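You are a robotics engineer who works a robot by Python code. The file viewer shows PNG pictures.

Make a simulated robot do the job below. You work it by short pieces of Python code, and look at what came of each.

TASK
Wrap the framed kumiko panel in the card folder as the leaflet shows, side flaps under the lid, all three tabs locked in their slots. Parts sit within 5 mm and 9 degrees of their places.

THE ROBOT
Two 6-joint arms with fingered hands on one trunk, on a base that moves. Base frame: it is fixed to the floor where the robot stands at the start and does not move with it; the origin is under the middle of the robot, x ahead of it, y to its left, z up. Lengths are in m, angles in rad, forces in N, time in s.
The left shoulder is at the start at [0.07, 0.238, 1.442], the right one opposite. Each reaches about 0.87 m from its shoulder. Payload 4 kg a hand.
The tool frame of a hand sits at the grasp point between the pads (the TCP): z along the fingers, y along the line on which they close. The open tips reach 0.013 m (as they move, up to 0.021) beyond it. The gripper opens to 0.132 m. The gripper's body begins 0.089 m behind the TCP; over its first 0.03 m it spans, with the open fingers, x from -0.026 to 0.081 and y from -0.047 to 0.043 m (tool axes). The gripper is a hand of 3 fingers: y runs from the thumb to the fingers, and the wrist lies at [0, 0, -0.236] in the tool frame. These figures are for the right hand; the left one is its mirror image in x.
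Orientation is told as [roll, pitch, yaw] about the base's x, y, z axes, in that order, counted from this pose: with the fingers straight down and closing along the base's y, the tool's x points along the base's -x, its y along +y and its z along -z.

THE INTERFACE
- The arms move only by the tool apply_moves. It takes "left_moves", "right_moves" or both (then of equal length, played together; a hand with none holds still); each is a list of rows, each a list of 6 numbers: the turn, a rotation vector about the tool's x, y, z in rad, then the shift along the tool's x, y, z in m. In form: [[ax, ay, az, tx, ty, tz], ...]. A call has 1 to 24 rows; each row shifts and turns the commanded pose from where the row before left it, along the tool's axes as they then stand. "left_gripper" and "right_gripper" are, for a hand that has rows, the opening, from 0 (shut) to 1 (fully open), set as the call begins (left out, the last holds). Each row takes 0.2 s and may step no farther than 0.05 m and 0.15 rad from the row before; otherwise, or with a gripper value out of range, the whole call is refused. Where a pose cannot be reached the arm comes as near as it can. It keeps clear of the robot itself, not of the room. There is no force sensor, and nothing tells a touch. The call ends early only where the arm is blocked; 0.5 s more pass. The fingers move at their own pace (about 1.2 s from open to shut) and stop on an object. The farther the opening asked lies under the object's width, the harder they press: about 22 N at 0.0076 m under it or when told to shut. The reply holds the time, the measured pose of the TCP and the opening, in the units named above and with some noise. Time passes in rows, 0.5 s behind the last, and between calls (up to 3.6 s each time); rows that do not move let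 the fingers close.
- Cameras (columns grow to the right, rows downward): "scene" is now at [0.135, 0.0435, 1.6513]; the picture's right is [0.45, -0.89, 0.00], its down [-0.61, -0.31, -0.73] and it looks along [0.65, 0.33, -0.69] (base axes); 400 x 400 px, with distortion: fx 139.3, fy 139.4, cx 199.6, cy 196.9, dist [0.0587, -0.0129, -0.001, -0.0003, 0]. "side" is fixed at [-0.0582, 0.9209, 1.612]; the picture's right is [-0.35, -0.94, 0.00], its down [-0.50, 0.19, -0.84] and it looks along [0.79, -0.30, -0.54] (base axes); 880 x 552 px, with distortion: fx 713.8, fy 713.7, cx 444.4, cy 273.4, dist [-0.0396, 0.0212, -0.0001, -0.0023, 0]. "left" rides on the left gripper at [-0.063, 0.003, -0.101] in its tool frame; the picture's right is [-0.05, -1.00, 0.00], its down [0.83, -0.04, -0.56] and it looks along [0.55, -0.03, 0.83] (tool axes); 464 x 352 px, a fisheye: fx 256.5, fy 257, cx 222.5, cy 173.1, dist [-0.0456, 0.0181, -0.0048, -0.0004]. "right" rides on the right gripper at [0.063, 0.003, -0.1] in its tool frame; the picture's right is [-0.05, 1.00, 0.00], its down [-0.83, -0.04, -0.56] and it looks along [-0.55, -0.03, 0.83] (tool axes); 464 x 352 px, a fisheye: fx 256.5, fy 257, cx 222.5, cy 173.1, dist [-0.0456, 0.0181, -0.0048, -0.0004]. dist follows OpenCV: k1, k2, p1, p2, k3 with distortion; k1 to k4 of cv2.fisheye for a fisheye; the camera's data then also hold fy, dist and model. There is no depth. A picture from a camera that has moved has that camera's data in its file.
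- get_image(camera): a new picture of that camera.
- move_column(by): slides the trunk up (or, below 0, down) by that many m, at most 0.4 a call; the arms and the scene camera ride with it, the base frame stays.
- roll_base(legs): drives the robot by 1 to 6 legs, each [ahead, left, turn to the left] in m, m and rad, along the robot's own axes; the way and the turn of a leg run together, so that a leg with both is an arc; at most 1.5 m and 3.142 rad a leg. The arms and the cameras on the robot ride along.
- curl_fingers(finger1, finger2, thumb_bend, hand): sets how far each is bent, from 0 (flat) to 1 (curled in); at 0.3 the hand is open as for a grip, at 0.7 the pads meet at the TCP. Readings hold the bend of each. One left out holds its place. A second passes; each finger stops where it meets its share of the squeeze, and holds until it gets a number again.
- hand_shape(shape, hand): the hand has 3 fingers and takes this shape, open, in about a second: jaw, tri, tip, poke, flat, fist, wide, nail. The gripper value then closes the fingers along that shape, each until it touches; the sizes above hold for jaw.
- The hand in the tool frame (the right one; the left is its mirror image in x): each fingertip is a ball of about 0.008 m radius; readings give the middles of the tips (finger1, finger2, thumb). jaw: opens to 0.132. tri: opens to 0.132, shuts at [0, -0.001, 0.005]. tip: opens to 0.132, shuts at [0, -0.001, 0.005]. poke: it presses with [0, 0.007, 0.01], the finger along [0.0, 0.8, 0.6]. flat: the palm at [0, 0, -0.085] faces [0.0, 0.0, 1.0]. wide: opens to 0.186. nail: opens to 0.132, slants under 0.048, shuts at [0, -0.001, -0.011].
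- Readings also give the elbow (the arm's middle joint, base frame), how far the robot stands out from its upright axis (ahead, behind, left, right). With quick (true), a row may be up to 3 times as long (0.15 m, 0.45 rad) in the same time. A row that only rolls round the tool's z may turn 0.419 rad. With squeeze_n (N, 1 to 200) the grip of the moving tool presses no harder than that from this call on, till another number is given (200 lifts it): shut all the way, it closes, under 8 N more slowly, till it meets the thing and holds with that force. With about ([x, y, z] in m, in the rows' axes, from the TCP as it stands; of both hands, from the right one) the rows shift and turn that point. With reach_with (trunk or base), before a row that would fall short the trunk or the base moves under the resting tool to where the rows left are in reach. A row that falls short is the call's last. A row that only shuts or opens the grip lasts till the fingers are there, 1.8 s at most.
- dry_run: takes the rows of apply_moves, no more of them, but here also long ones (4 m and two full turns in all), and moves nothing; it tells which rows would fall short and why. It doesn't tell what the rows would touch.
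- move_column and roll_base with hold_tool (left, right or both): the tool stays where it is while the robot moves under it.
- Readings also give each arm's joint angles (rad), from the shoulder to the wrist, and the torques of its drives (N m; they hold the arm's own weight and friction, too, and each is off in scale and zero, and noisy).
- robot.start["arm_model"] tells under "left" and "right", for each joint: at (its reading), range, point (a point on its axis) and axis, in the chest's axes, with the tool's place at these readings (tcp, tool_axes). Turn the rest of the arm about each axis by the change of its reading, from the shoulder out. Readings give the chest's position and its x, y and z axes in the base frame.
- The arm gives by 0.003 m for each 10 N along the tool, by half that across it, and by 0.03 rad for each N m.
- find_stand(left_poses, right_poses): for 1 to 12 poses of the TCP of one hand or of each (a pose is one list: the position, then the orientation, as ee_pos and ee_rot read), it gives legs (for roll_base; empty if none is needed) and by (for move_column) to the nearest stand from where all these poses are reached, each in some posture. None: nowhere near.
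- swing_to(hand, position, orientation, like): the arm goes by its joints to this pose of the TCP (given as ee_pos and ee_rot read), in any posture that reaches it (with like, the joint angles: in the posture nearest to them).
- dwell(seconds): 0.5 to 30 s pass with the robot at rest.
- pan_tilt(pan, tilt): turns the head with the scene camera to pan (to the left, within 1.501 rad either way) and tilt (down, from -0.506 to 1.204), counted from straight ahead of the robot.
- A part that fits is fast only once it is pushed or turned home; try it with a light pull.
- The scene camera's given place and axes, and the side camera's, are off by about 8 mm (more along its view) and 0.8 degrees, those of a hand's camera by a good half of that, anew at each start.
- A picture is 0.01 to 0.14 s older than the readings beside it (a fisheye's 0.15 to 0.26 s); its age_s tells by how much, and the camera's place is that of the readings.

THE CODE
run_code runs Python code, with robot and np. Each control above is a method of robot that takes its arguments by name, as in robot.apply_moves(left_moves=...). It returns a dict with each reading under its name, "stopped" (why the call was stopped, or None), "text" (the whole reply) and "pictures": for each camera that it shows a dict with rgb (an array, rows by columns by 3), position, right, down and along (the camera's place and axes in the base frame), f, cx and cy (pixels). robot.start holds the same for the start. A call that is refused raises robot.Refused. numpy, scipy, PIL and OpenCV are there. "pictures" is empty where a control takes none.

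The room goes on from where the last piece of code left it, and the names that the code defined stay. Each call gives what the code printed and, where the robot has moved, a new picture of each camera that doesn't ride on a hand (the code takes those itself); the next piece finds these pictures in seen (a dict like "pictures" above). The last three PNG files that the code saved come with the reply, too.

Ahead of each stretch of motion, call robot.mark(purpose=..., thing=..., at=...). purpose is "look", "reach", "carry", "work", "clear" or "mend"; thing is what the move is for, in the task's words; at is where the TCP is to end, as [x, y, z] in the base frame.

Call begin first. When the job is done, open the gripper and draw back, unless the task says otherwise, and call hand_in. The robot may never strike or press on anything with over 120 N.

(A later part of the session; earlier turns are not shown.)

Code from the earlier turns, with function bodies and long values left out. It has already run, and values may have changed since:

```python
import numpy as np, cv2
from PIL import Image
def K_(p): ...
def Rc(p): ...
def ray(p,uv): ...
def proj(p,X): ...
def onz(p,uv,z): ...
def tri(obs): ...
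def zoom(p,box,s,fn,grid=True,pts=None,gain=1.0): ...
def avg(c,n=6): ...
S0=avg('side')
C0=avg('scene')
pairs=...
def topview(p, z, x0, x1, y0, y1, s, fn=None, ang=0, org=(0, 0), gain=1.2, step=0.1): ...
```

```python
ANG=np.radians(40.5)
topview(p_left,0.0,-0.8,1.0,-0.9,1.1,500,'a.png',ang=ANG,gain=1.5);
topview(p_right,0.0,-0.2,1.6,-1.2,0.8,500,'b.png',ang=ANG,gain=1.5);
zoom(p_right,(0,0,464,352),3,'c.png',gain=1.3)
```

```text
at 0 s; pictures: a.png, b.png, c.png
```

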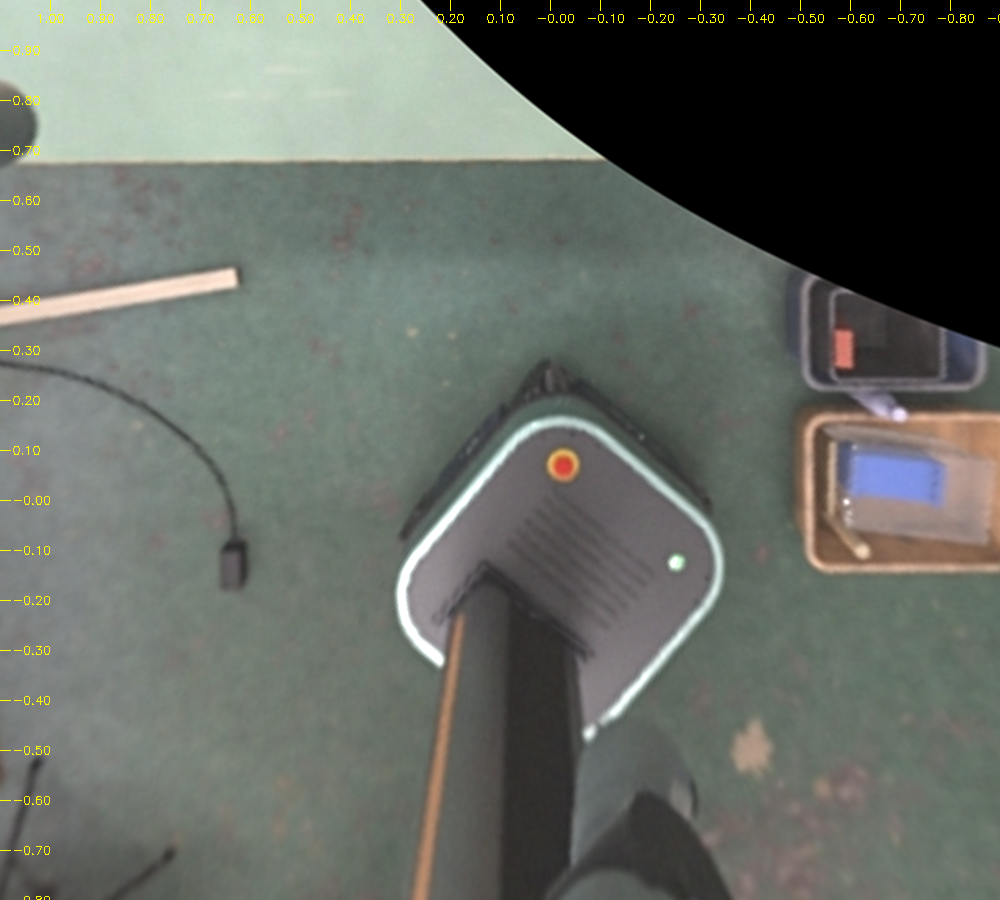

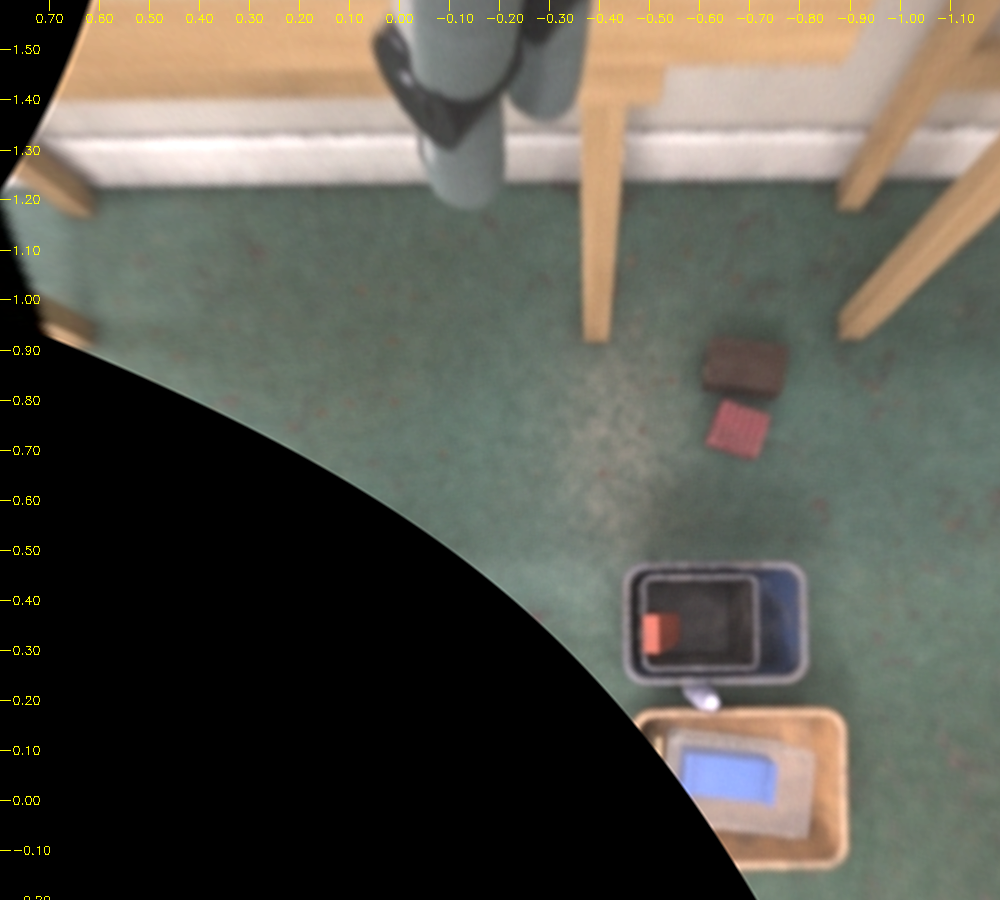

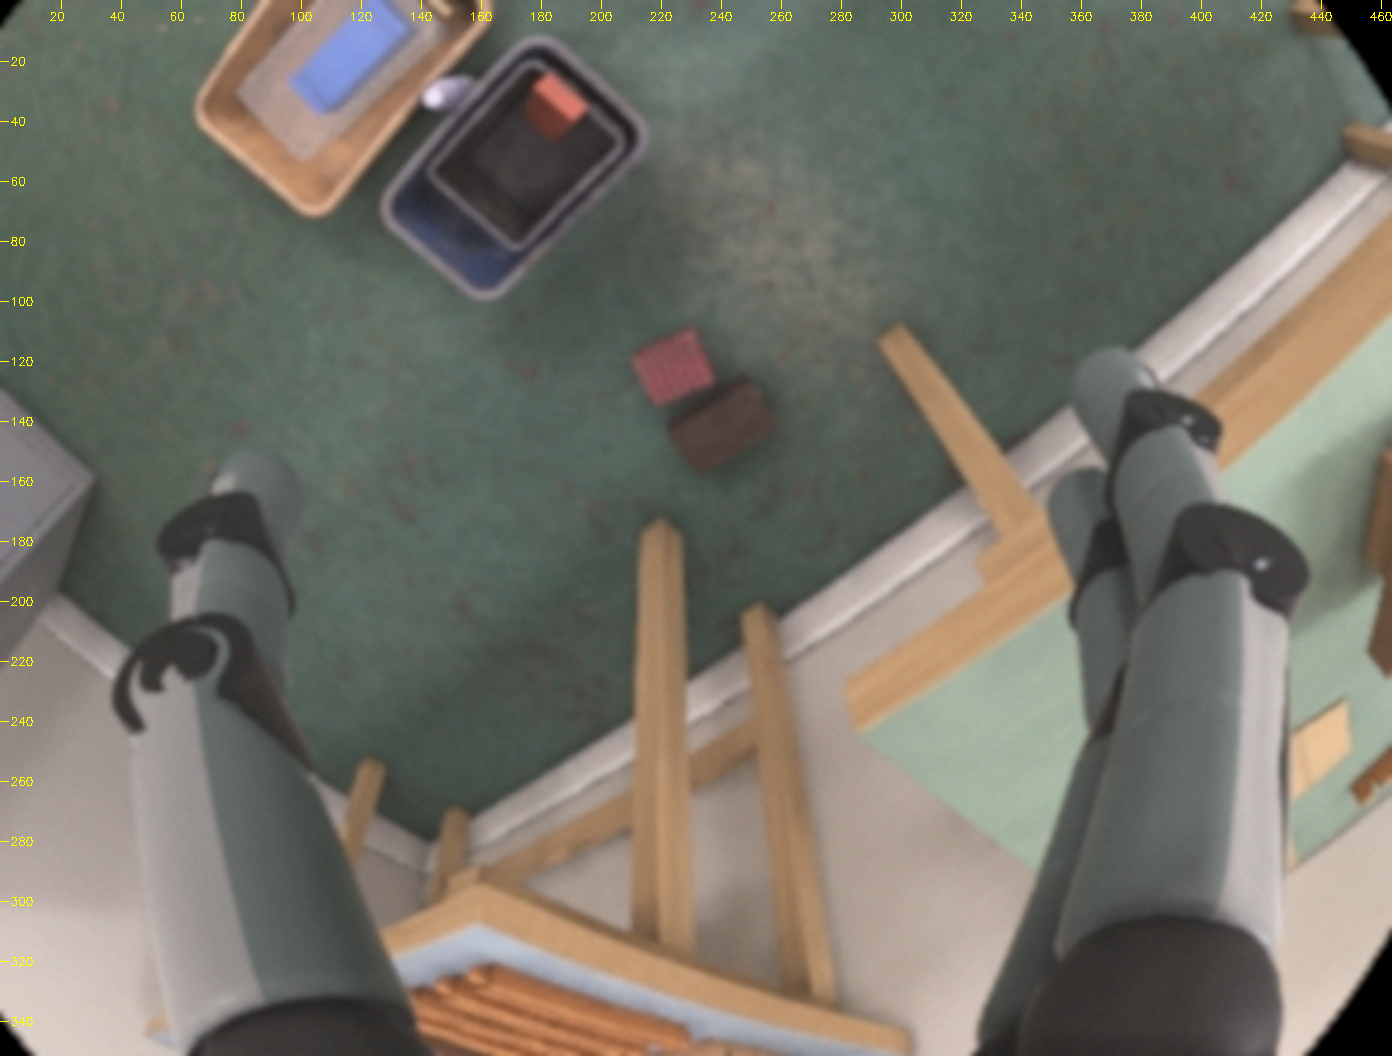

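```python
from scipy.spatial.transform import Rotation as Ro
from scipy.optimize import least_squares
def Rz(a): return Ro.from_rotvec([0,0,a]).as_matrix()
RT=Rz(ANG)
def toT(X): return np.array(X)@RT
def fromT(X): return np.array(X)@RT.T
for k,(a,b) in {'TR':((423,260),(155,175.5)),'BR':((519,447),(161,218)),'TL':((168,483),(84,187))}.items():
    X,e=tri([(S0,a),(C0,b)]); print(k,toT(X).round(3),e)
print('BL',toT(onz(C0,(96,229),0.855)).round(3))
for k,(a,b) in pairs.items():
    X,e=tri([(S0,a),(C0,b)]); print(k,toT(X).round(4))
R0=np.diag([-1.,1,-1])
def rot2R(rpy): return Ro.from_euler('xyz',rpy).as_matrix()@R0
def R2rot(R): return Ro.from_matrix(R@R0.T).as_euler('xyz')
AM=robot.start['arm_model']
def fk(h,q,full=False):
    m=AM[h]; R=np.eye(3); t=np.zeros(3); pts=[]
    for i in range(7):
        ax=np.array(m['axis'][i]); p=np.array(m['point'][i]); pts.append(R@p+t)
        if np.linalg.norm(ax)<.5: continue
        Ri=Ro.from_rotvec(ax/np.linalg.norm(ax)*(q[i]-m['at'][i])).as_matrix()
        t=R@(p-Ri@p)+t; R=R@Ri
    P=R@np.array(m['tcp'])+t; Q=R@np.array(m['tool_axes']).T
    return (P,Q,np.array(pts)) if full else (P,Q)
IDX=[0,1,3,4,5,6]
def ik(h,P,Q,q0,chest):
    cp,cR=chest; Pc=cR.T@(P-cp); Qc=cR.T@Q; rg=np.array(AM[h]['range'])[IDX]
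    def f(x):
        q=np.zeros(7); q[IDX]=x; p,r=fk(h,q)
        return np.r_[p-Pc,0.2*Ro.from_matrix(Ro.from_matrix(r@Qc.T).as_matrix()).as_rotvec()]
    s=least_squares(f,np.clip(np.array(q0)[IDX],rg[:,0]+1e-3,rg[:,1]-1e-3),bounds=(rg[:,0],rg[:,1]),xtol=1e-5,ftol=1e-6)
    q=np.zeros(7); q[IDX]=s.x
    return q,np.linalg.norm(s.fun),fk(h,q,True)[2]@cR.T+cp
print(robot.start['text'][:200])
```

```text
TR [0.964 0.048 1.115] [array([1.9, 4.9]), array([ 0.1, -1. ])]
BR [0.803 0.062 0.862] [array([2.3, 4. ]), array([ 0.2, -0.9])]
TL [0.982 0.474 1.091] [array([ 6.1, 14. ]), array([ 0.3, -2.2])]
BL [[0.812 0.475 0.855]]
tablefarR [ 1.2756 -0.5206  0.8483]
lidfarR [ 1.2619 -0.4591  0.8517]
lidfarL [ 1.2655 -0.3374  0.8469]
Lflapfar [ 1.0534 -0.2641  0.8518]
Lflapnear [ 0.9541 -0.2677  0.8516]
Rflapfar [ 1.058  -0.5325  0.857 ]
Rflapnear [ 0.9584 -0.5366  0.8574]
lipR [ 0.9262 -0.4578  0.8598]
lipL [ 0.9242 -0.336   0.8574]
panFL [ 0.8561 -0.1502  0.917 ]
panFR [ 0.8212 -0.2655  0.9213]
panNL [ 0.7429 -0.1196  0.9165]
time: 0.0
left_ee_pos: [0.4003, 0.4715, 1.1395]
left_ee_rot: [0.001, 0.002, 0.001]
left_width: 0.1318
left_shape: jaw
left_bend: [0.3, 0.3, 0.3]
left_fingertips: [[-0.0118, 0.0737, 0.0052], [0.0121, 0
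at 0 s; pictures: none, as the robot has not moved
```

```python
from scipy.spatial.transform import Slerp
ST={'r':robot.start}
CMD={}
def meas(h,r=None):
    r=r or ST['r']; return np.array(r[h+'_ee_pos'],float),rot2R(r[h+'_ee_rot'])
def sync(hs=('left','right')):
    for h in hs: CMD[h]=meas(h)
sync()
def nsteps(a,b,v,w):
    return max(1,int(np.ceil(max(np.linalg.norm(b[0]-a[0])/v,Ro.from_matrix(a[1].T@b[1]).magnitude()/w)-1e-6)))
def interp(a,b,n):
    rv=Ro.from_matrix(a[1].T@b[1]).as_rotvec()
    return [(a[0]+(b[0]-a[0])*i/n,a[1]@Ro.from_rotvec(rv*i/n).as_matrix()) for i in range(1,n+1)]
def path(h,wps,v=0.04,w=0.13,start=None):
    cur=start or CMD[h]; out=[]
    for wp in wps:
        b=(np.array(wp[0],float),wp[1]); vv=wp[2] if len(wp)>2 else v
        out+=interp(cur,b,nsteps(cur,b,vv,w)); cur=b
    return out
def rows_of(h,poses):
    cur=CMD[h]; rows=[]
    for P,Q in poses:
        rows.append([float(x) for x in np.r_[Ro.from_matrix(cur[1].T@Q).as_rotvec(),cur[1].T@(P-cur[0])]]); cur=(P,Q)
    return rows
def show(r=None):
    r=r or ST['r']
    for h in ('left','right'):
        P,Q=meas(h,r)
        print(h,'T',toT(P).round(4),'err mm',(toT(P-CMD[h][0])*1e3).round(1),'rot err',toT(Ro.from_matrix(Q@CMD[h][1].T).as_rotvec()).round(3),'w',r[h+'_width'],'q',np.round(r[h+'_joint angles'],2),'elbow',toT(r[h+'_elbow']).round(2))
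    print('t',r['time'],'stopped',r['stopped'])
def play(left=None,right=None,lg=None,rg=None,quiet=False,**kw):
    ps={h:list(p) for h,p in (('left',left),('right',right)) if p}
    n=max(len(p) for p in ps.values())
    for h in ps: ps[h]+=[ps[h][-1]]*(n-len(ps[h]))
    for i in range(0,n,24):
        a=dict(kw)
        for h in ps: a[h+'_moves']=rows_of(h,ps[h][i:i+24])
        if i==0:
            if lg is not None: a['left_gripper']=float(lg)
            if rg is not None: a['right_gripper']=float(rg)
        r=robot.apply_moves(**a); ST['r']=r
        for h in ps: CMD[h]=ps[h][i:i+24][-1]
        if r['stopped']:
            print('STOPPED',r['text']); break
    if not quiet: show(r)
    return r
def dry(left=None,right=None):
    a={h+'_moves':rows_of(h,p) for h,p in (('left',left),('right',right)) if p}
    r=robot.dry_run(**a); print(r['text']); return r
def mark(p,t,at): robot.mark(purpose=p,thing=t,at=[float(x) for x in at])
Lt=(np.array([0.30,0.19,1.24]),rot2R([0,0,np.radians(-35)]))
Rt=(np.array([0.33,-0.08,1.22]),rot2R([0,0,np.radians(-10)]))
pl=interp(CMD['left'],Lt,10); pr=interp(CMD['right'],Rt,10)
dry(pl,pr)
chest=(np.array(robot.start['chest position']),np.array(robot.start['chest axes']).T)
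for h,t in (('left',Lt),('right',Rt)):
    q,e,pts=ik(h,*t,robot.start[h+'_joint angles'],chest); print(q.round(2),e,pts[3].round(2),pts[5].round(2))
```

```text
left hand would fall short: row 2, 8, 9, 10 (row 2: the arm can't take that pose from this posture; short by 0.032 m and 0.07 rad; no clear posture reaches the last pose from here; it does with the base 0.0 m ahead and -0.2 to the left and the trunk moved by -0.3; with reach_with the robot looks for a place from which the rows are in reach)
right hand would fall short: row 1, 2, 3, 4, 5, 6, 7, 8, 9, 10 (row 1: the arm would meet the robot's body; short by 0.037 m and 0.017 rad; no clear posture reaches the last pose from here; it does with the base 0.0 m ahead and 0.3 to the left and the trunk moved by -0.15; with reach_with the robot looks for a place from which the rows are in reach)
left fingertips at the last pose, as now bent (base frame): [[0.349, 0.242, 1.237], [0.33, 0.256, 1.237], [0.254, 0.127, 1.238]]
right fingertips at the last pose, as now bent (base frame): [[0.327, -0.006, 1.215], [0.351, -0.01, 1.215], [0.313, -0.155, 1.216]]
[ 0.29  0.92  0.    2.51 -1.51  2.01 -1.08] 0.07565013803553357 [0.15 0.49 1.26] [0.31 0.3  1.46]
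[ 1.38 -0.4   0.    0.03  0.04 -2.01 -0.97] 0.24269741889554305 [ 0.36 -0.11  1.42] [0.65 0.01 1.34]
at 0 s; pictures: scene, side
```

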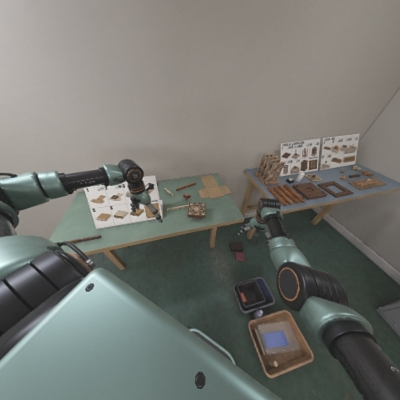

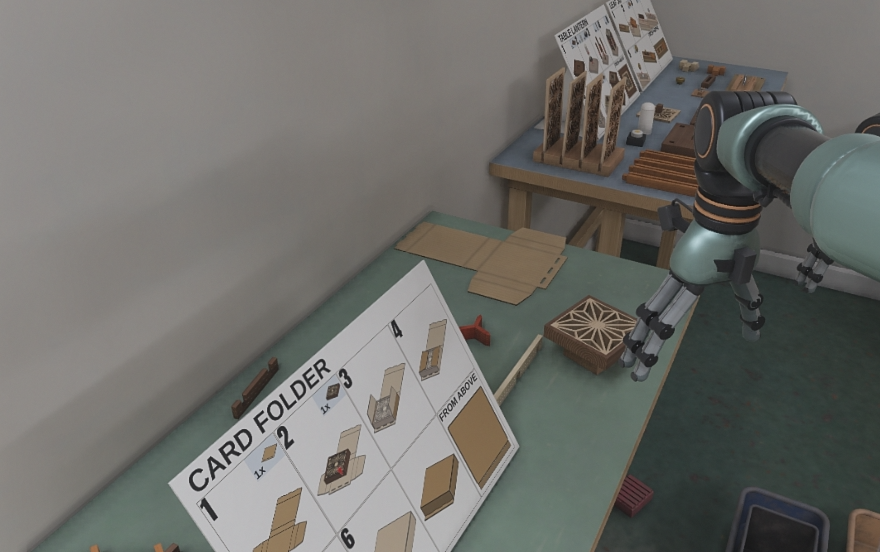

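```python
L0=avg('left',8)
def leafview(p,s=2500):
    BL=fromT([0.812,0.478,0.86]); BR=fromT([0.803,0.062,0.862]); TR=fromT([0.964,0.048,1.115])
    ex=(BR-BL); W=np.linalg.norm(ex); ex/=W; ey=TR-BR; ey-=ex*(ex@ey); H=np.linalg.norm(ey); ey/=H
    a,b=np.meshgrid(np.arange(-.03,W+.03,1/s),np.arange(H+.03,-.03,-1/s))
    X=BL+a.reshape(-1,1)*ex+b.reshape(-1,1)*ey
    uv=proj(p,X).reshape(a.shape+(2,)).astype(np.float32)
    return cv2.remap(p['rgb'],uv[...,0],uv[...,1],cv2.INTER_CUBIC)
Image.fromarray(leafview(L0)).save('a.png');Image.fromarray(leafview(C0)).save('b.png');Image.fromarray(leafview(S0)).save('c.png')
```

```text
at 0 s; pictures: a.png, b.png, c.png
```

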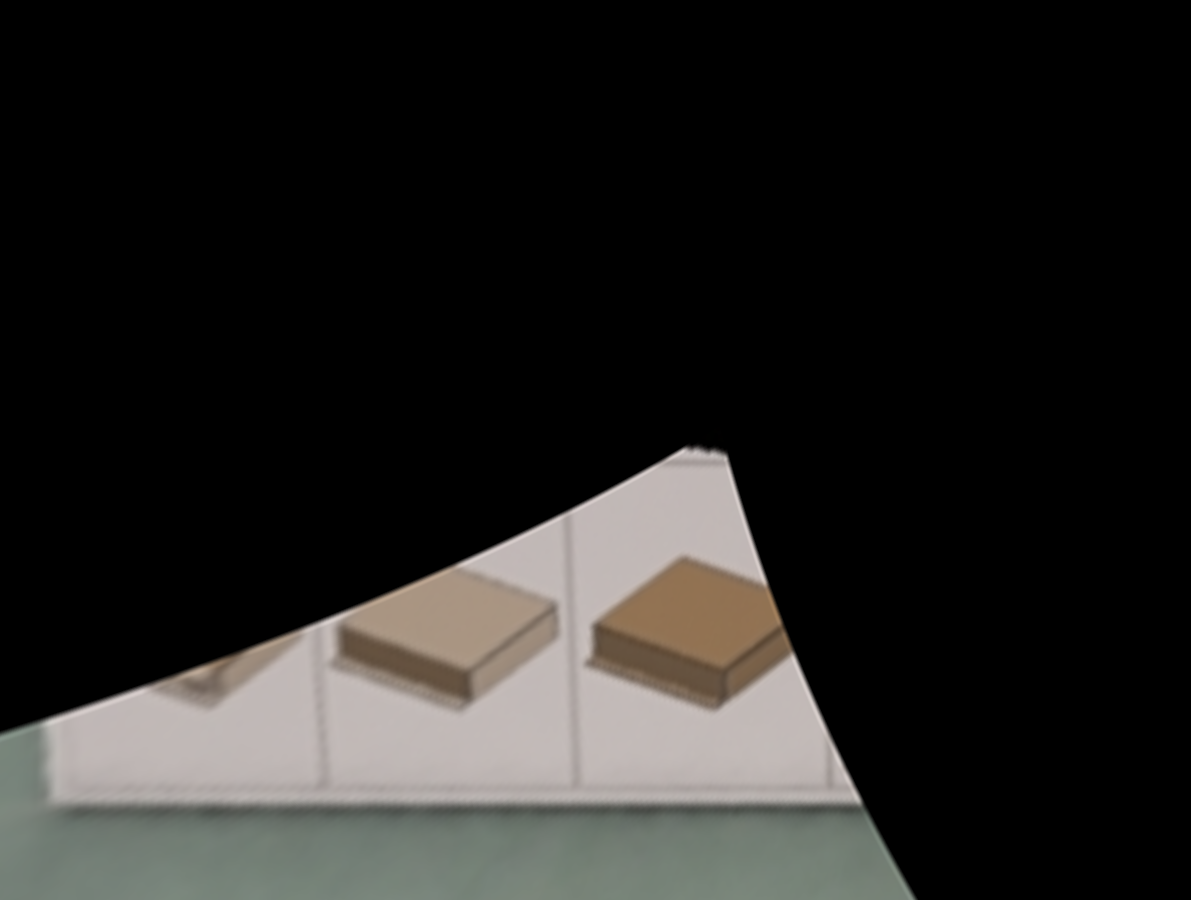

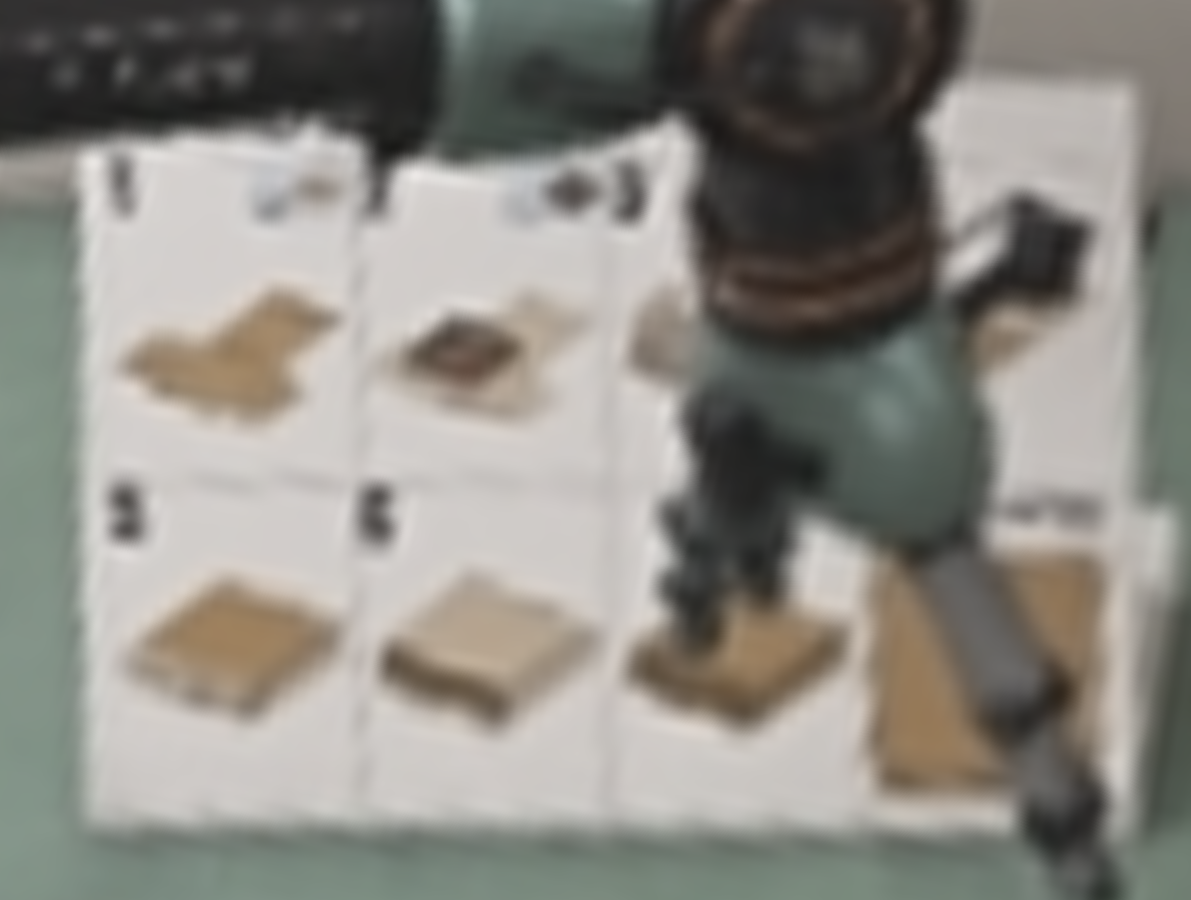

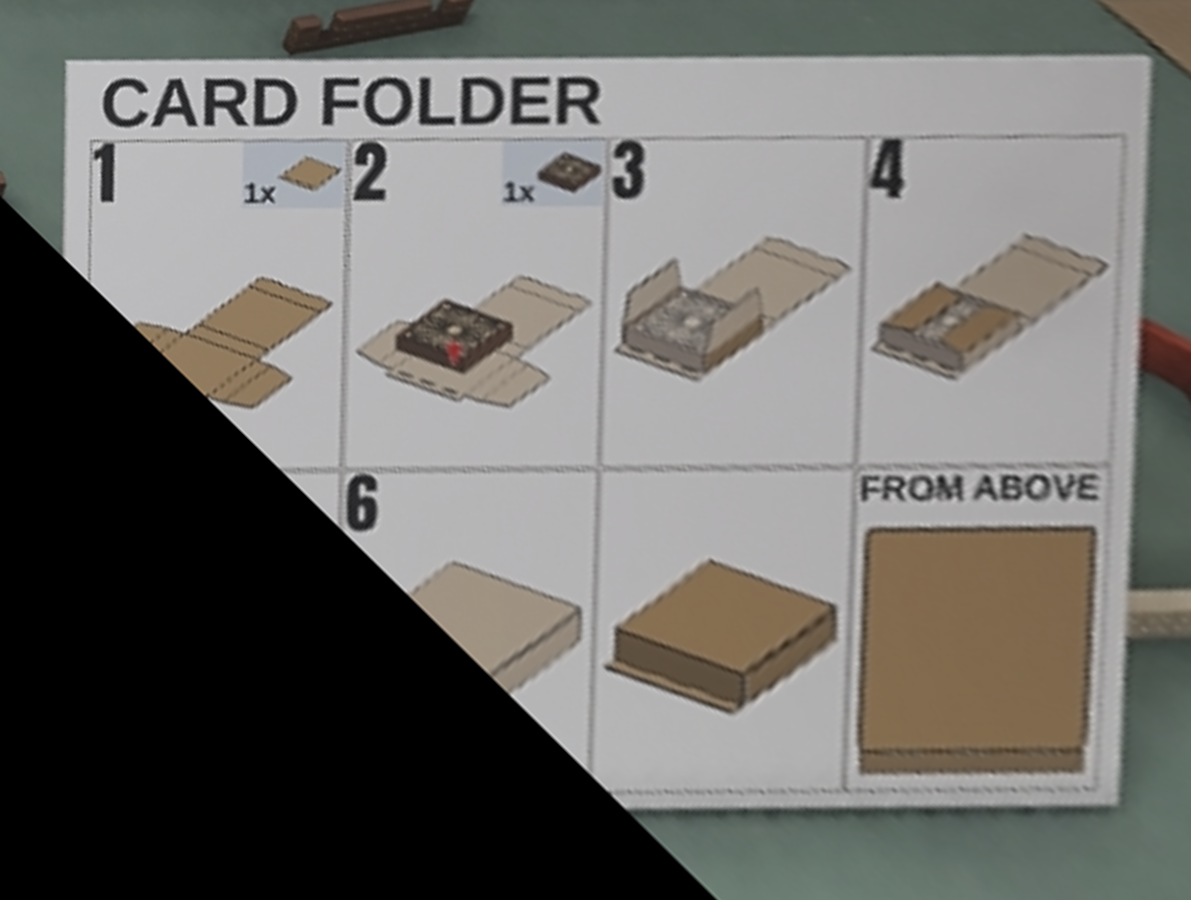

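```python
Lt=(np.array([0.42,0.17,1.10]),rot2R([np.radians(-20),np.radians(-20),0]))
print(Lt[1][:,2])
for q0 in ([0.3,0,0,1.8,-0.3,1.8,-1.2],[0.3,0,0,1.8,2.8,-1.8,1.8],[0.3,0,0,1.8,0.3,-1.8,-1.2]):
    q,e,pts=ik('left',*Lt,q0,chest); print(q.round(2),round(e,4),pts[3].round(2),pts[5].round(2))
Rt=(np.array([0.52,-0.11,1.02]),rot2R([0,0,np.radians(-17)]))
q,e,pts=ik('right',*Rt,robot.start['right_joint angles'],chest); print(q.round(2),round(e,4),pts[3].round(2),pts[5].round(2))
dry(interp(CMD['left'],Lt,12),interp(CMD['right'],Rt,12));
```

```text
[ 0.3213938  -0.34202014 -0.88302222]
[-0.03  0.1   0.    2.33 -2.68  1.9  -1.37] 0.0 [0.09 0.27 1.12] [0.34 0.25 1.31]
[-0.03  0.1   0.    2.33  0.46 -1.9   1.77] 0.0 [0.09 0.27 1.12] [0.34 0.25 1.31]
[-0.03  0.1   0.    2.33  0.46 -1.9   1.77] 0.0 [0.09 0.27 1.12] [0.34 0.25 1.31]
[ 0.4  -0.35  0.    1.51 -0.34 -1.91 -1.25] 0.0 [ 0.21 -0.13  1.18] [ 0.52 -0.11  1.26]
right hand would fall short: row 1, 2, 3, 4, 5, 6, 7, 8, 9, 10, 11, 12 (row 1: the arm would meet the robot's body; short by 0.01 m and 0.017 rad; no clear posture reaches the last pose from here; it does with the base 0.0 m ahead and 0.1 to the left; it does with the tool turned by [0.227, 0.122, 0.0] rad about the base axes; with reach_with the robot looks for a place from which the rows are in reach)
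left fingertips at the last pose, as now bent (base frame): [[0.439, 0.236, 1.077], [0.416, 0.236, 1.069], [0.409, 0.097, 1.122]]
right fingertips at the last pose, as now bent (base frame): [[0.527, -0.037, 1.016], [0.55, -0.044, 1.016], [0.494, -0.183, 1.017]]
at 0 s; pictures: scene, side
```

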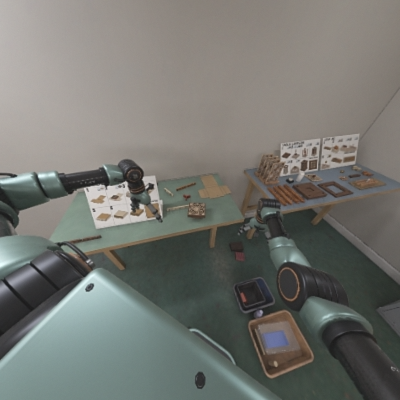

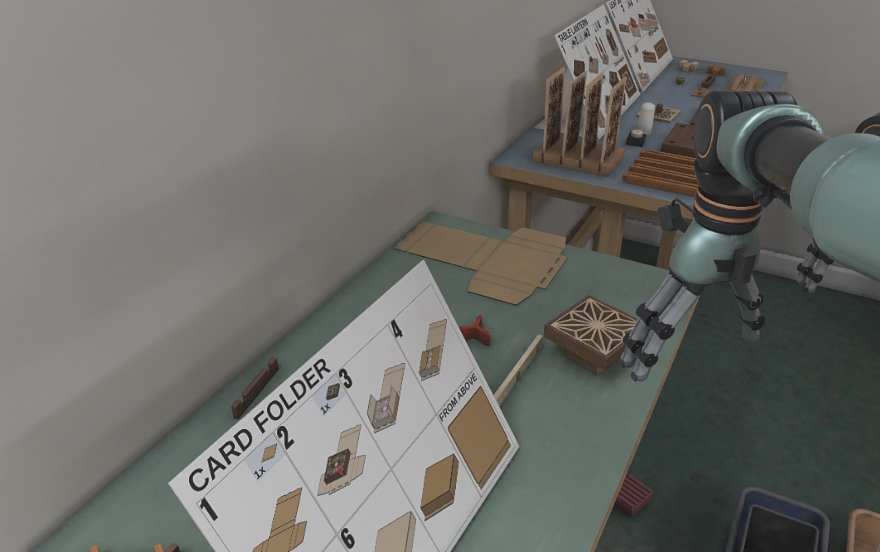

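```python
def ok(h,poses):
    r=robot.dry_run(**{h+'_moves':rows_of(h,poses)}); t=r['text']
    return t
print(robot.dry_run(right_moves=[[0,0,0,0,-0.05,0]]))
Qd=rot2R([0,0,0])
for z in (1.02,0.95):
  for x in (0.4,0.48,0.55,0.6):
    s=''
    for y in (-0.22,-0.19,-0.16,-0.13,-0.10,-0.07):
        t=ok('right',[(np.array([0.6,-0.25,0.99]),Qd),(np.array([x,-0.25,z]),Qd),(np.array([x,y,z]),Qd)])
        s+=(' x' if 'would fall short' in t else ' o')
    print(z,x,s)
```

```text
{'stopped': None, 'text': 'every row is in reach\nright fingertips at the last pose, as now bent (base frame): [[0.607, 0.003, 0.982], [0.631, 0.003, 0.982], [0.619, -0.146, 0.983]]', 'every row is in reach': '', 'right fingertips at the last pose, as now bent (base frame)': [[0.607, 0.003, 0.982], [0.631, 0.003, 0.982], [0.619, -0.146, 0.983]], 'pictures': {}}
1.02 0.4  x x x x x x
1.02 0.48  x x x x x x
1.02 0.55  o o o x x x
1.02 0.6  o o o o o x
0.95 0.4  o o x x x x
0.95 0.48  o o x x x x
0.95 0.55  o o o x x x
0.95 0.6  o o o o o o
at 0 s; pictures: scene, side
```

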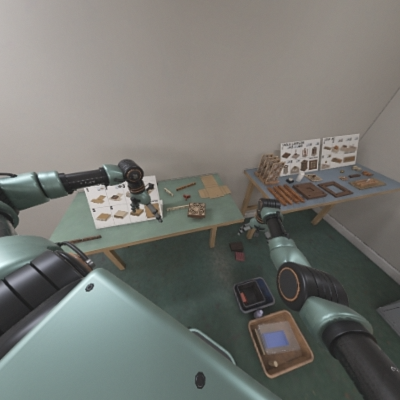

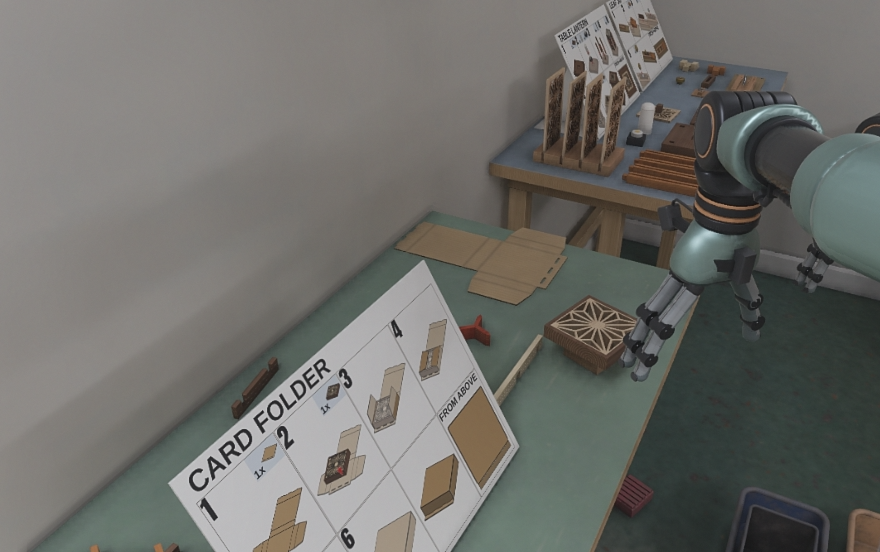

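```python
def chest_at(u,v,hd,dz=0):
    R=Rz(ANG+hd); return (fromT([u,v,1.4415+dz]),R)
def RTool(roll=0,pitch=0,yaw=0): # in table frame, degrees
    return RT@rot2R(np.radians([roll,pitch,yaw]))
ch=chest_at(0.44,0.0,0)
for nm,P,Q in [('view',(0.93,-0.33,1.0),RTool(0,0,-5)),('hover',(0.782,-0.193,0.97),RTool(0,0,-17)),('grip',(0.782,-0.193,0.905),RTool(0,0,-17)),('place',(1.005,-0.40,0.872),RTool()),('above',(1.005,-0.40,0.93),RTool())]:
    q,e,pts=ik('right',fromT(P),Q,robot.start['right_joint angles'],ch); print(nm,q.round(2),round(e,4),toT(pts[3]).round(2))
Lt=(np.array([0.25,0.13,1.04]),rot2R([np.radians(-55),0,0]))
q,e,pts=ik('left',*Lt,robot.start['left_joint angles'],chest); print(q.round(2),round(e,4),pts[3].round(2),pts[5].round(2))
Rt=(np.array([0.49,-0.33,1.0]),rot2R([0,0,np.radians(-5)]))
print(ok('left',interp(CMD['left'],Lt,12)))
print(ok('right',interp(CMD['right'],Rt,12)))
for P in [(0.342,-0.193,0.97),(0.342,-0.193,0.905),(0.565,-0.40,0.872)]:
    print(ok('right',[Rt,(np.array(P),rot2R([0,0,-0.3]))]).split('\n')[0])
```

```text
view [ 0.29  0.28  0.    1.63  0.28 -1.92 -1.47] 0.0 [ 0.62 -0.33  1.15]
hover [-0.2  -0.26  0.    2.11 -0.27 -1.9  -1.41] 0.0 [ 0.48 -0.16  1.13]
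grip [-0.23 -0.2   0.    1.93 -0.2  -1.7  -1.35] 0.0 [ 0.47 -0.18  1.13]
place [ 0.64  0.28  0.    0.66  0.23 -1.33 -1.79] 0.0 [ 0.71 -0.33  1.21]
above [ 0.57  0.31  0.    0.96  0.26 -1.55 -1.75] 0.0 [ 0.7  -0.34  1.2 ]
[-0.58  0.6   0.    2.23 -1.72  1.28 -1.37] 0.0 [-0.05  0.42  1.2 ] [0.25 0.32 1.18]
left hand would fall short: row 1, 2, 3, 4, 5, 6, 7 (row 1: the arm can't take that pose from this posture; short by 0.028 m and 0.07 rad; another posture of the arm reaches the last pose; with reach_with the robot looks for a place from which the rows are in reach)
left fingertips at the last pose, as now bent (base frame): [[0.26, 0.167, 0.978], [0.236, 0.167, 0.978], [0.248, 0.082, 1.101]]
right hand would fall short: row 1, 2, 3, 4, 5, 6, 7, 8, 9, 10, 11, 12 (row 1: the arm would meet the robot's body; short by 0.022 m and 0.0 rad; another posture of the arm reaches the last pose; with reach_with the robot looks for a place from which the rows are in reach)
right fingertips at the last pose, as now bent (base frame): [[0.481, -0.256, 0.995], [0.505, -0.258, 0.995], [0.48, -0.406, 0.996]]
right hand would fall short: row 1, 2 (row 1: the arm would meet the robot's body; short by 0.331 m and 0.087 rad; no clear posture reaches the last pose from here; it does with the base 0.071 m ahead and 0.071 to the left; it does with the tool turned by [0.227, 0.122, 0.0] rad about the base axes; with reach_with the robot looks for a place from which the rows are in reach)
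right hand would fall short: row 1, 2 (row 1: the arm would meet the robot's body; short by 0.331 m and 0.087 rad; another posture of the arm reaches the last pose; with reach_with the robot looks for a place from which the rows are in reach)
right hand would fall short: row 1, 2 (row 1: the arm would meet the robot's body; short by 0.331 m and 0.087 rad; another posture of the arm reaches the last pose; with reach_with the robot looks for a place from which the rows are in reach)
at 0 s; pictures: scene, side
```

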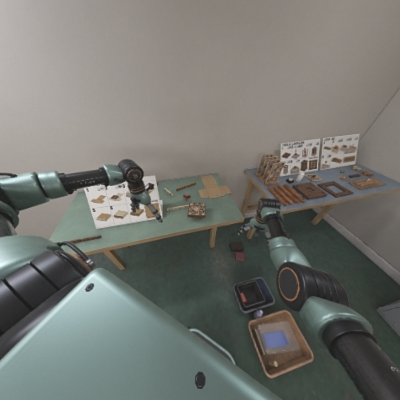

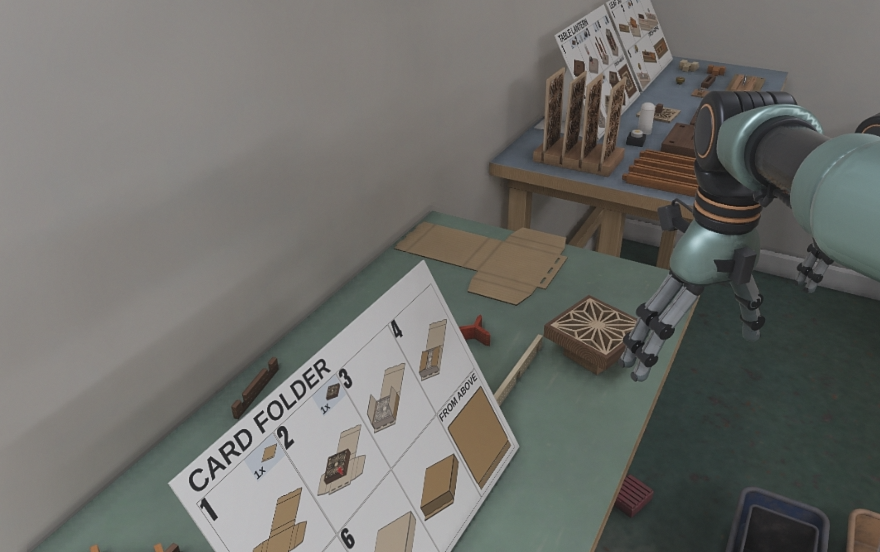

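```python
def bez(a,c,b,n):
    o=interp(a,b,n); return [((1-t)**2*a[0]+2*t*(1-t)*np.array(c)+t*t*b[0],o[i][1]) for i,t in enumerate(np.arange(1,n+1)/n)]
pr=bez(CMD['right'],(0.62,-0.25,0.99),Rt,12)
print(ok('right',pr).split('\n')[0])
for c in [(0.42,0.38,1.08),(0.44,0.40,1.10),(0.40,0.42,1.06)]:
    pl=bez(CMD['left'],c,Lt,12)
    print(c,ok('left',pl).split('\n')[0])
for P in [(0.342,-0.223,0.97),(0.342,-0.193,0.97),(0.342,-0.193,0.905),(0.565,-0.43,0.872)]:
    print(P,ok('right',pr+[(np.array(P),rot2R([0,0,-0.3]))]).split('\n')[0])
```

```text
every row is in reach
(0.42, 0.38, 1.08) every row is in reach
(0.44, 0.4, 1.1) every row is in reach
(0.4, 0.42, 1.06) left hand would fall short: row 4, 5, 6, 7, 8 (row 4: the arm can't take that pose from this posture; short by 0.023 m and 0.087 rad; another posture of the arm reaches the last pose; with reach_with the robot looks for a place from which the rows are in reach)
(0.342, -0.223, 0.97) every row is in reach
(0.342, -0.193, 0.97) right hand would fall short: row 13 (row 13: the arm would meet the robot's body; short by 0.011 m and 0.017 rad; no clear posture reaches the last pose from here; it does with the base 0.071 m ahead and 0.071 to the left; it does with the tool turned by [0.227, 0.122, 0.0] rad about the base axes; with reach_with the robot looks for a place from which the rows are in reach)
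(0.342, -0.193, 0.905) every row is in reach
(0.565, -0.43, 0.872) every row is in reach
at 0 s; pictures: scene, side
```

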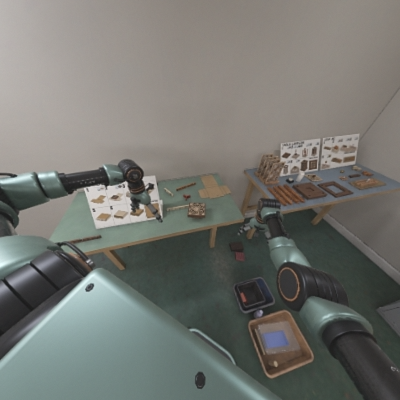

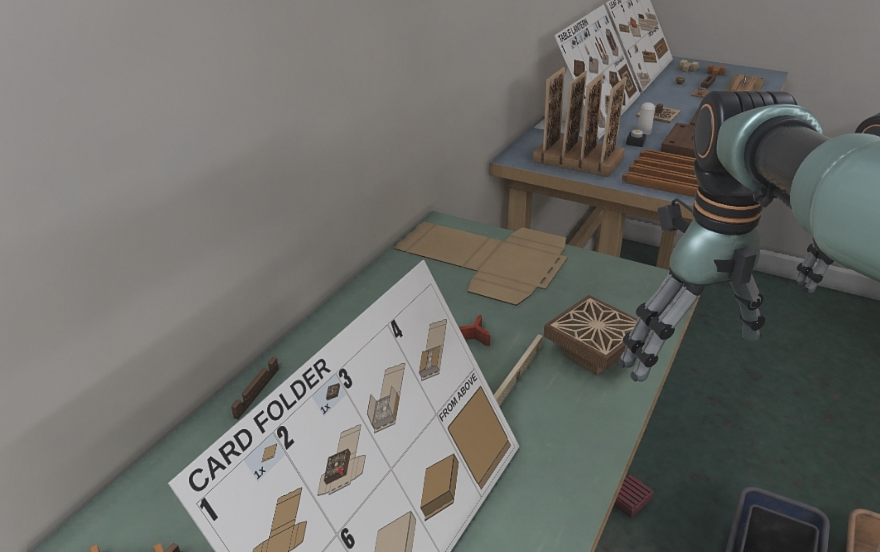

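```python
Rt=(np.array([0.47,-0.40,1.0]),rot2R([0,0,0]))
pr=bez(CMD['right'],(0.62,-0.27,0.99),Rt,13); pl=bez(CMD['left'],(0.42,0.38,1.08),Lt,13)
assert 'short' not in ok('right',pr) and 'short' not in ok('left',pl)
mark('reach','framed kumiko panel',fromT([0.91,-0.37,1.0]))
play(pl,pr)
def drive_to(u,v,hd,**kw):
    x,y,th=ST['r']['robot x, y, heading']; tgt=fromT([u,v,0]); d=Rz(-th)@(tgt-[x,y,0]); a=ANG+hd-th
    if abs(a)>1e-4:
        M=np.array([[np.sin(a),-(1-np.cos(a))],[1-np.cos(a),np.sin(a)]])/a; w=np.linalg.solve(M,d[:2])
    else: w=d[:2]
    r=robot.roll_base(legs=[[float(w[0]),float(w[1]),float(a)]],**kw); ST['r']=r; sync()
    x,y,th=r['robot x, y, heading']; print('base T',toT([x,y,0]).round(4),np.degrees(th-ANG).round(2),r['stopped'])
    return r
r=drive_to(0.44,0.03,0); show()
R1=avg('right',6); zoom(R1,(0,0,464,352),3,'a.png',gain=1.1)
```

```text
left T [ 0.2681 -0.0596  1.0404] err mm [-6.4  3.9  0.4] rot err [-0.     0.     0.001] w 0.1318 q [-0.61  0.63  0.    2.26 -1.7   1.24 -1.37] elbow [0.24 0.36 1.21]
right T [ 0.0929 -0.6071  1.0005] err mm [-4.7  2.3  0.5] rot err [ 0.002 -0.001 -0.   ] w 0.1318 q [ 0.2   0.53  0.    1.67  0.55 -1.85 -1.52] elbow [-0.15 -0.4   1.17]
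t 3.7 stopped None
base T [0.4452 0.0316 0.    ] 0.01 None
left T [0.6907 0.1588 1.0415] err mm [0. 0. 0.] rot err [0. 0. 0.] w 0.1318 q [-0.61  0.63  0.    2.26 -1.71  1.24 -1.37] elbow [0.39 0.46 1.21]
right T [ 0.91   -0.3702  1.0016] err mm [0. 0. 0.] rot err [0. 0. 0.] w 0.1318 q [ 0.2   0.53  0.    1.66  0.55 -1.85 -1.52] elbow [ 0.6  -0.37  1.17]
t 7.0 stopped None
at 7 s; pictures: scene, side, a.png
```

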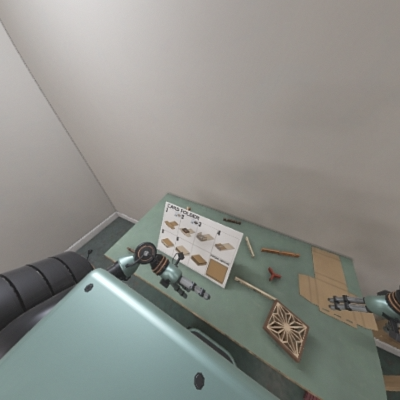

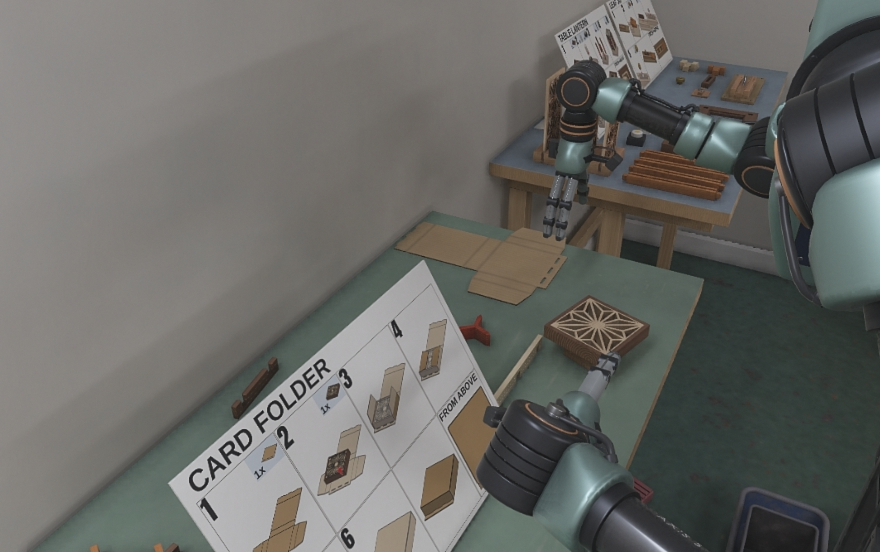

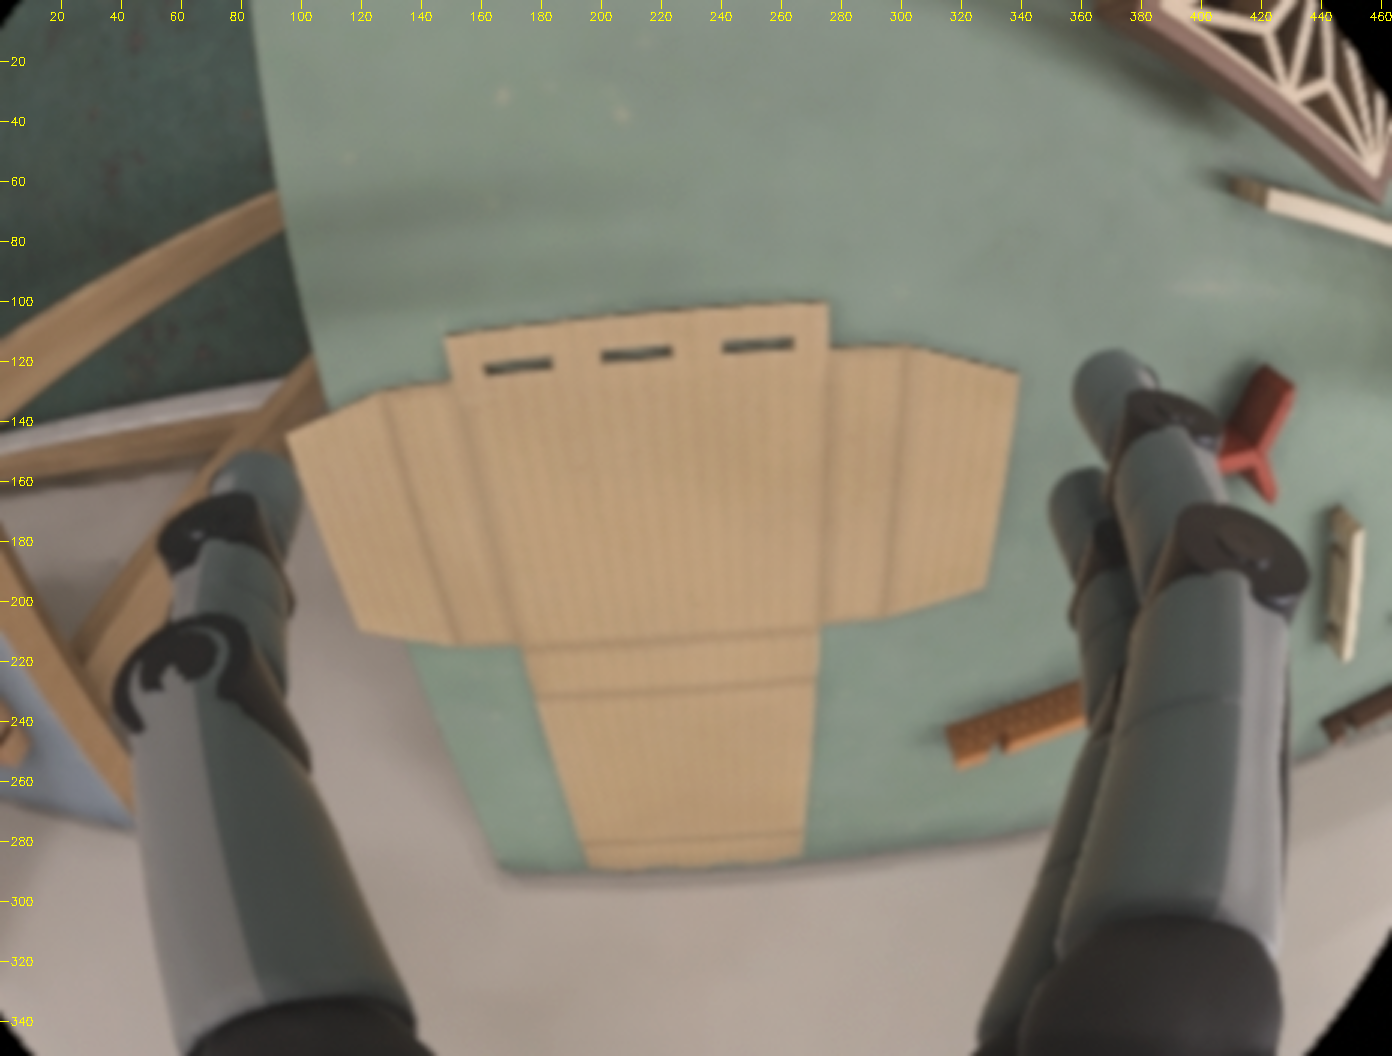

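```python
print(ST['r']['text'])
S1=avg('side',6); L1=avg('left',4)
topview(R1,0.855,0.88,1.30,-0.58,-0.22,2800,'a.png',ang=ANG,gain=1.1,step=0.02);
zoom(R1,(85,90,350,300),5,'b.png')
zoom(S1,(530,280,670,385),9,'c.png',gain=1.4)
```

```text
time: 7.0
left_ee_pos: [0.4221, 0.5693, 1.0415]
left_ee_rot: [-0.964, 0.001, 0.706]
left_width: 0.1318
left_shape: jaw
left_bend: [0.3, 0.3, 0.3]
left_fingertips: [[-0.0118, 0.0737, 0.0052], [0.0121, 0.074, 0.0049], [-0.0003, -0.0749, 0.0041]]
left_joint angles: [-0.611, 0.627, 0.0, 2.257, -1.707, 1.244, -1.368]
left_joint torques: [-0.46, 3.43, 0.59, 8.08, 0.51, -0.23, -0.09]
left_elbow: [0.0006, 0.6019, 1.2124]
right_ee_pos: [0.9324, 0.3095, 1.0016]
right_ee_rot: [-0.001, -0.001, 0.705]
right_width: 0.1318
right_shape: jaw
right_bend: [0.3, 0.3, 0.3]
right_fingertips: [[0.0121, 0.0737, 0.0051], [-0.0122, 0.0747, 0.0049], [-0.0004, -0.0751, 0.0039]]
right_joint angles: [0.197, 0.532, 0.0, 1.665, 0.546, -1.847, -1.52]
right_joint torques: [11.85, 10.14, -0.02, 6.31, 0.03, -0.13, 0.02]
right_elbow: [0.6992, 0.1052, 1.1737]
trunk travel left (down, up): [-0.886, 0.054]
robot x, y, heading: [0.318, 0.3131, 0.707]
stands out: [0.506, 0.262, 0.502, 0.486]
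chest position: [0.3205, 0.3135, 1.4403]
chest axes: [[0.7613, 0.6484, -0.0021], [-0.6484, 0.7613, -0.0004], [0.0014, 0.0017, 1.0]]
head pan, tilt: [0.468, 0.754]
at 7 s; pictures: a.png, b.png, c.png
```

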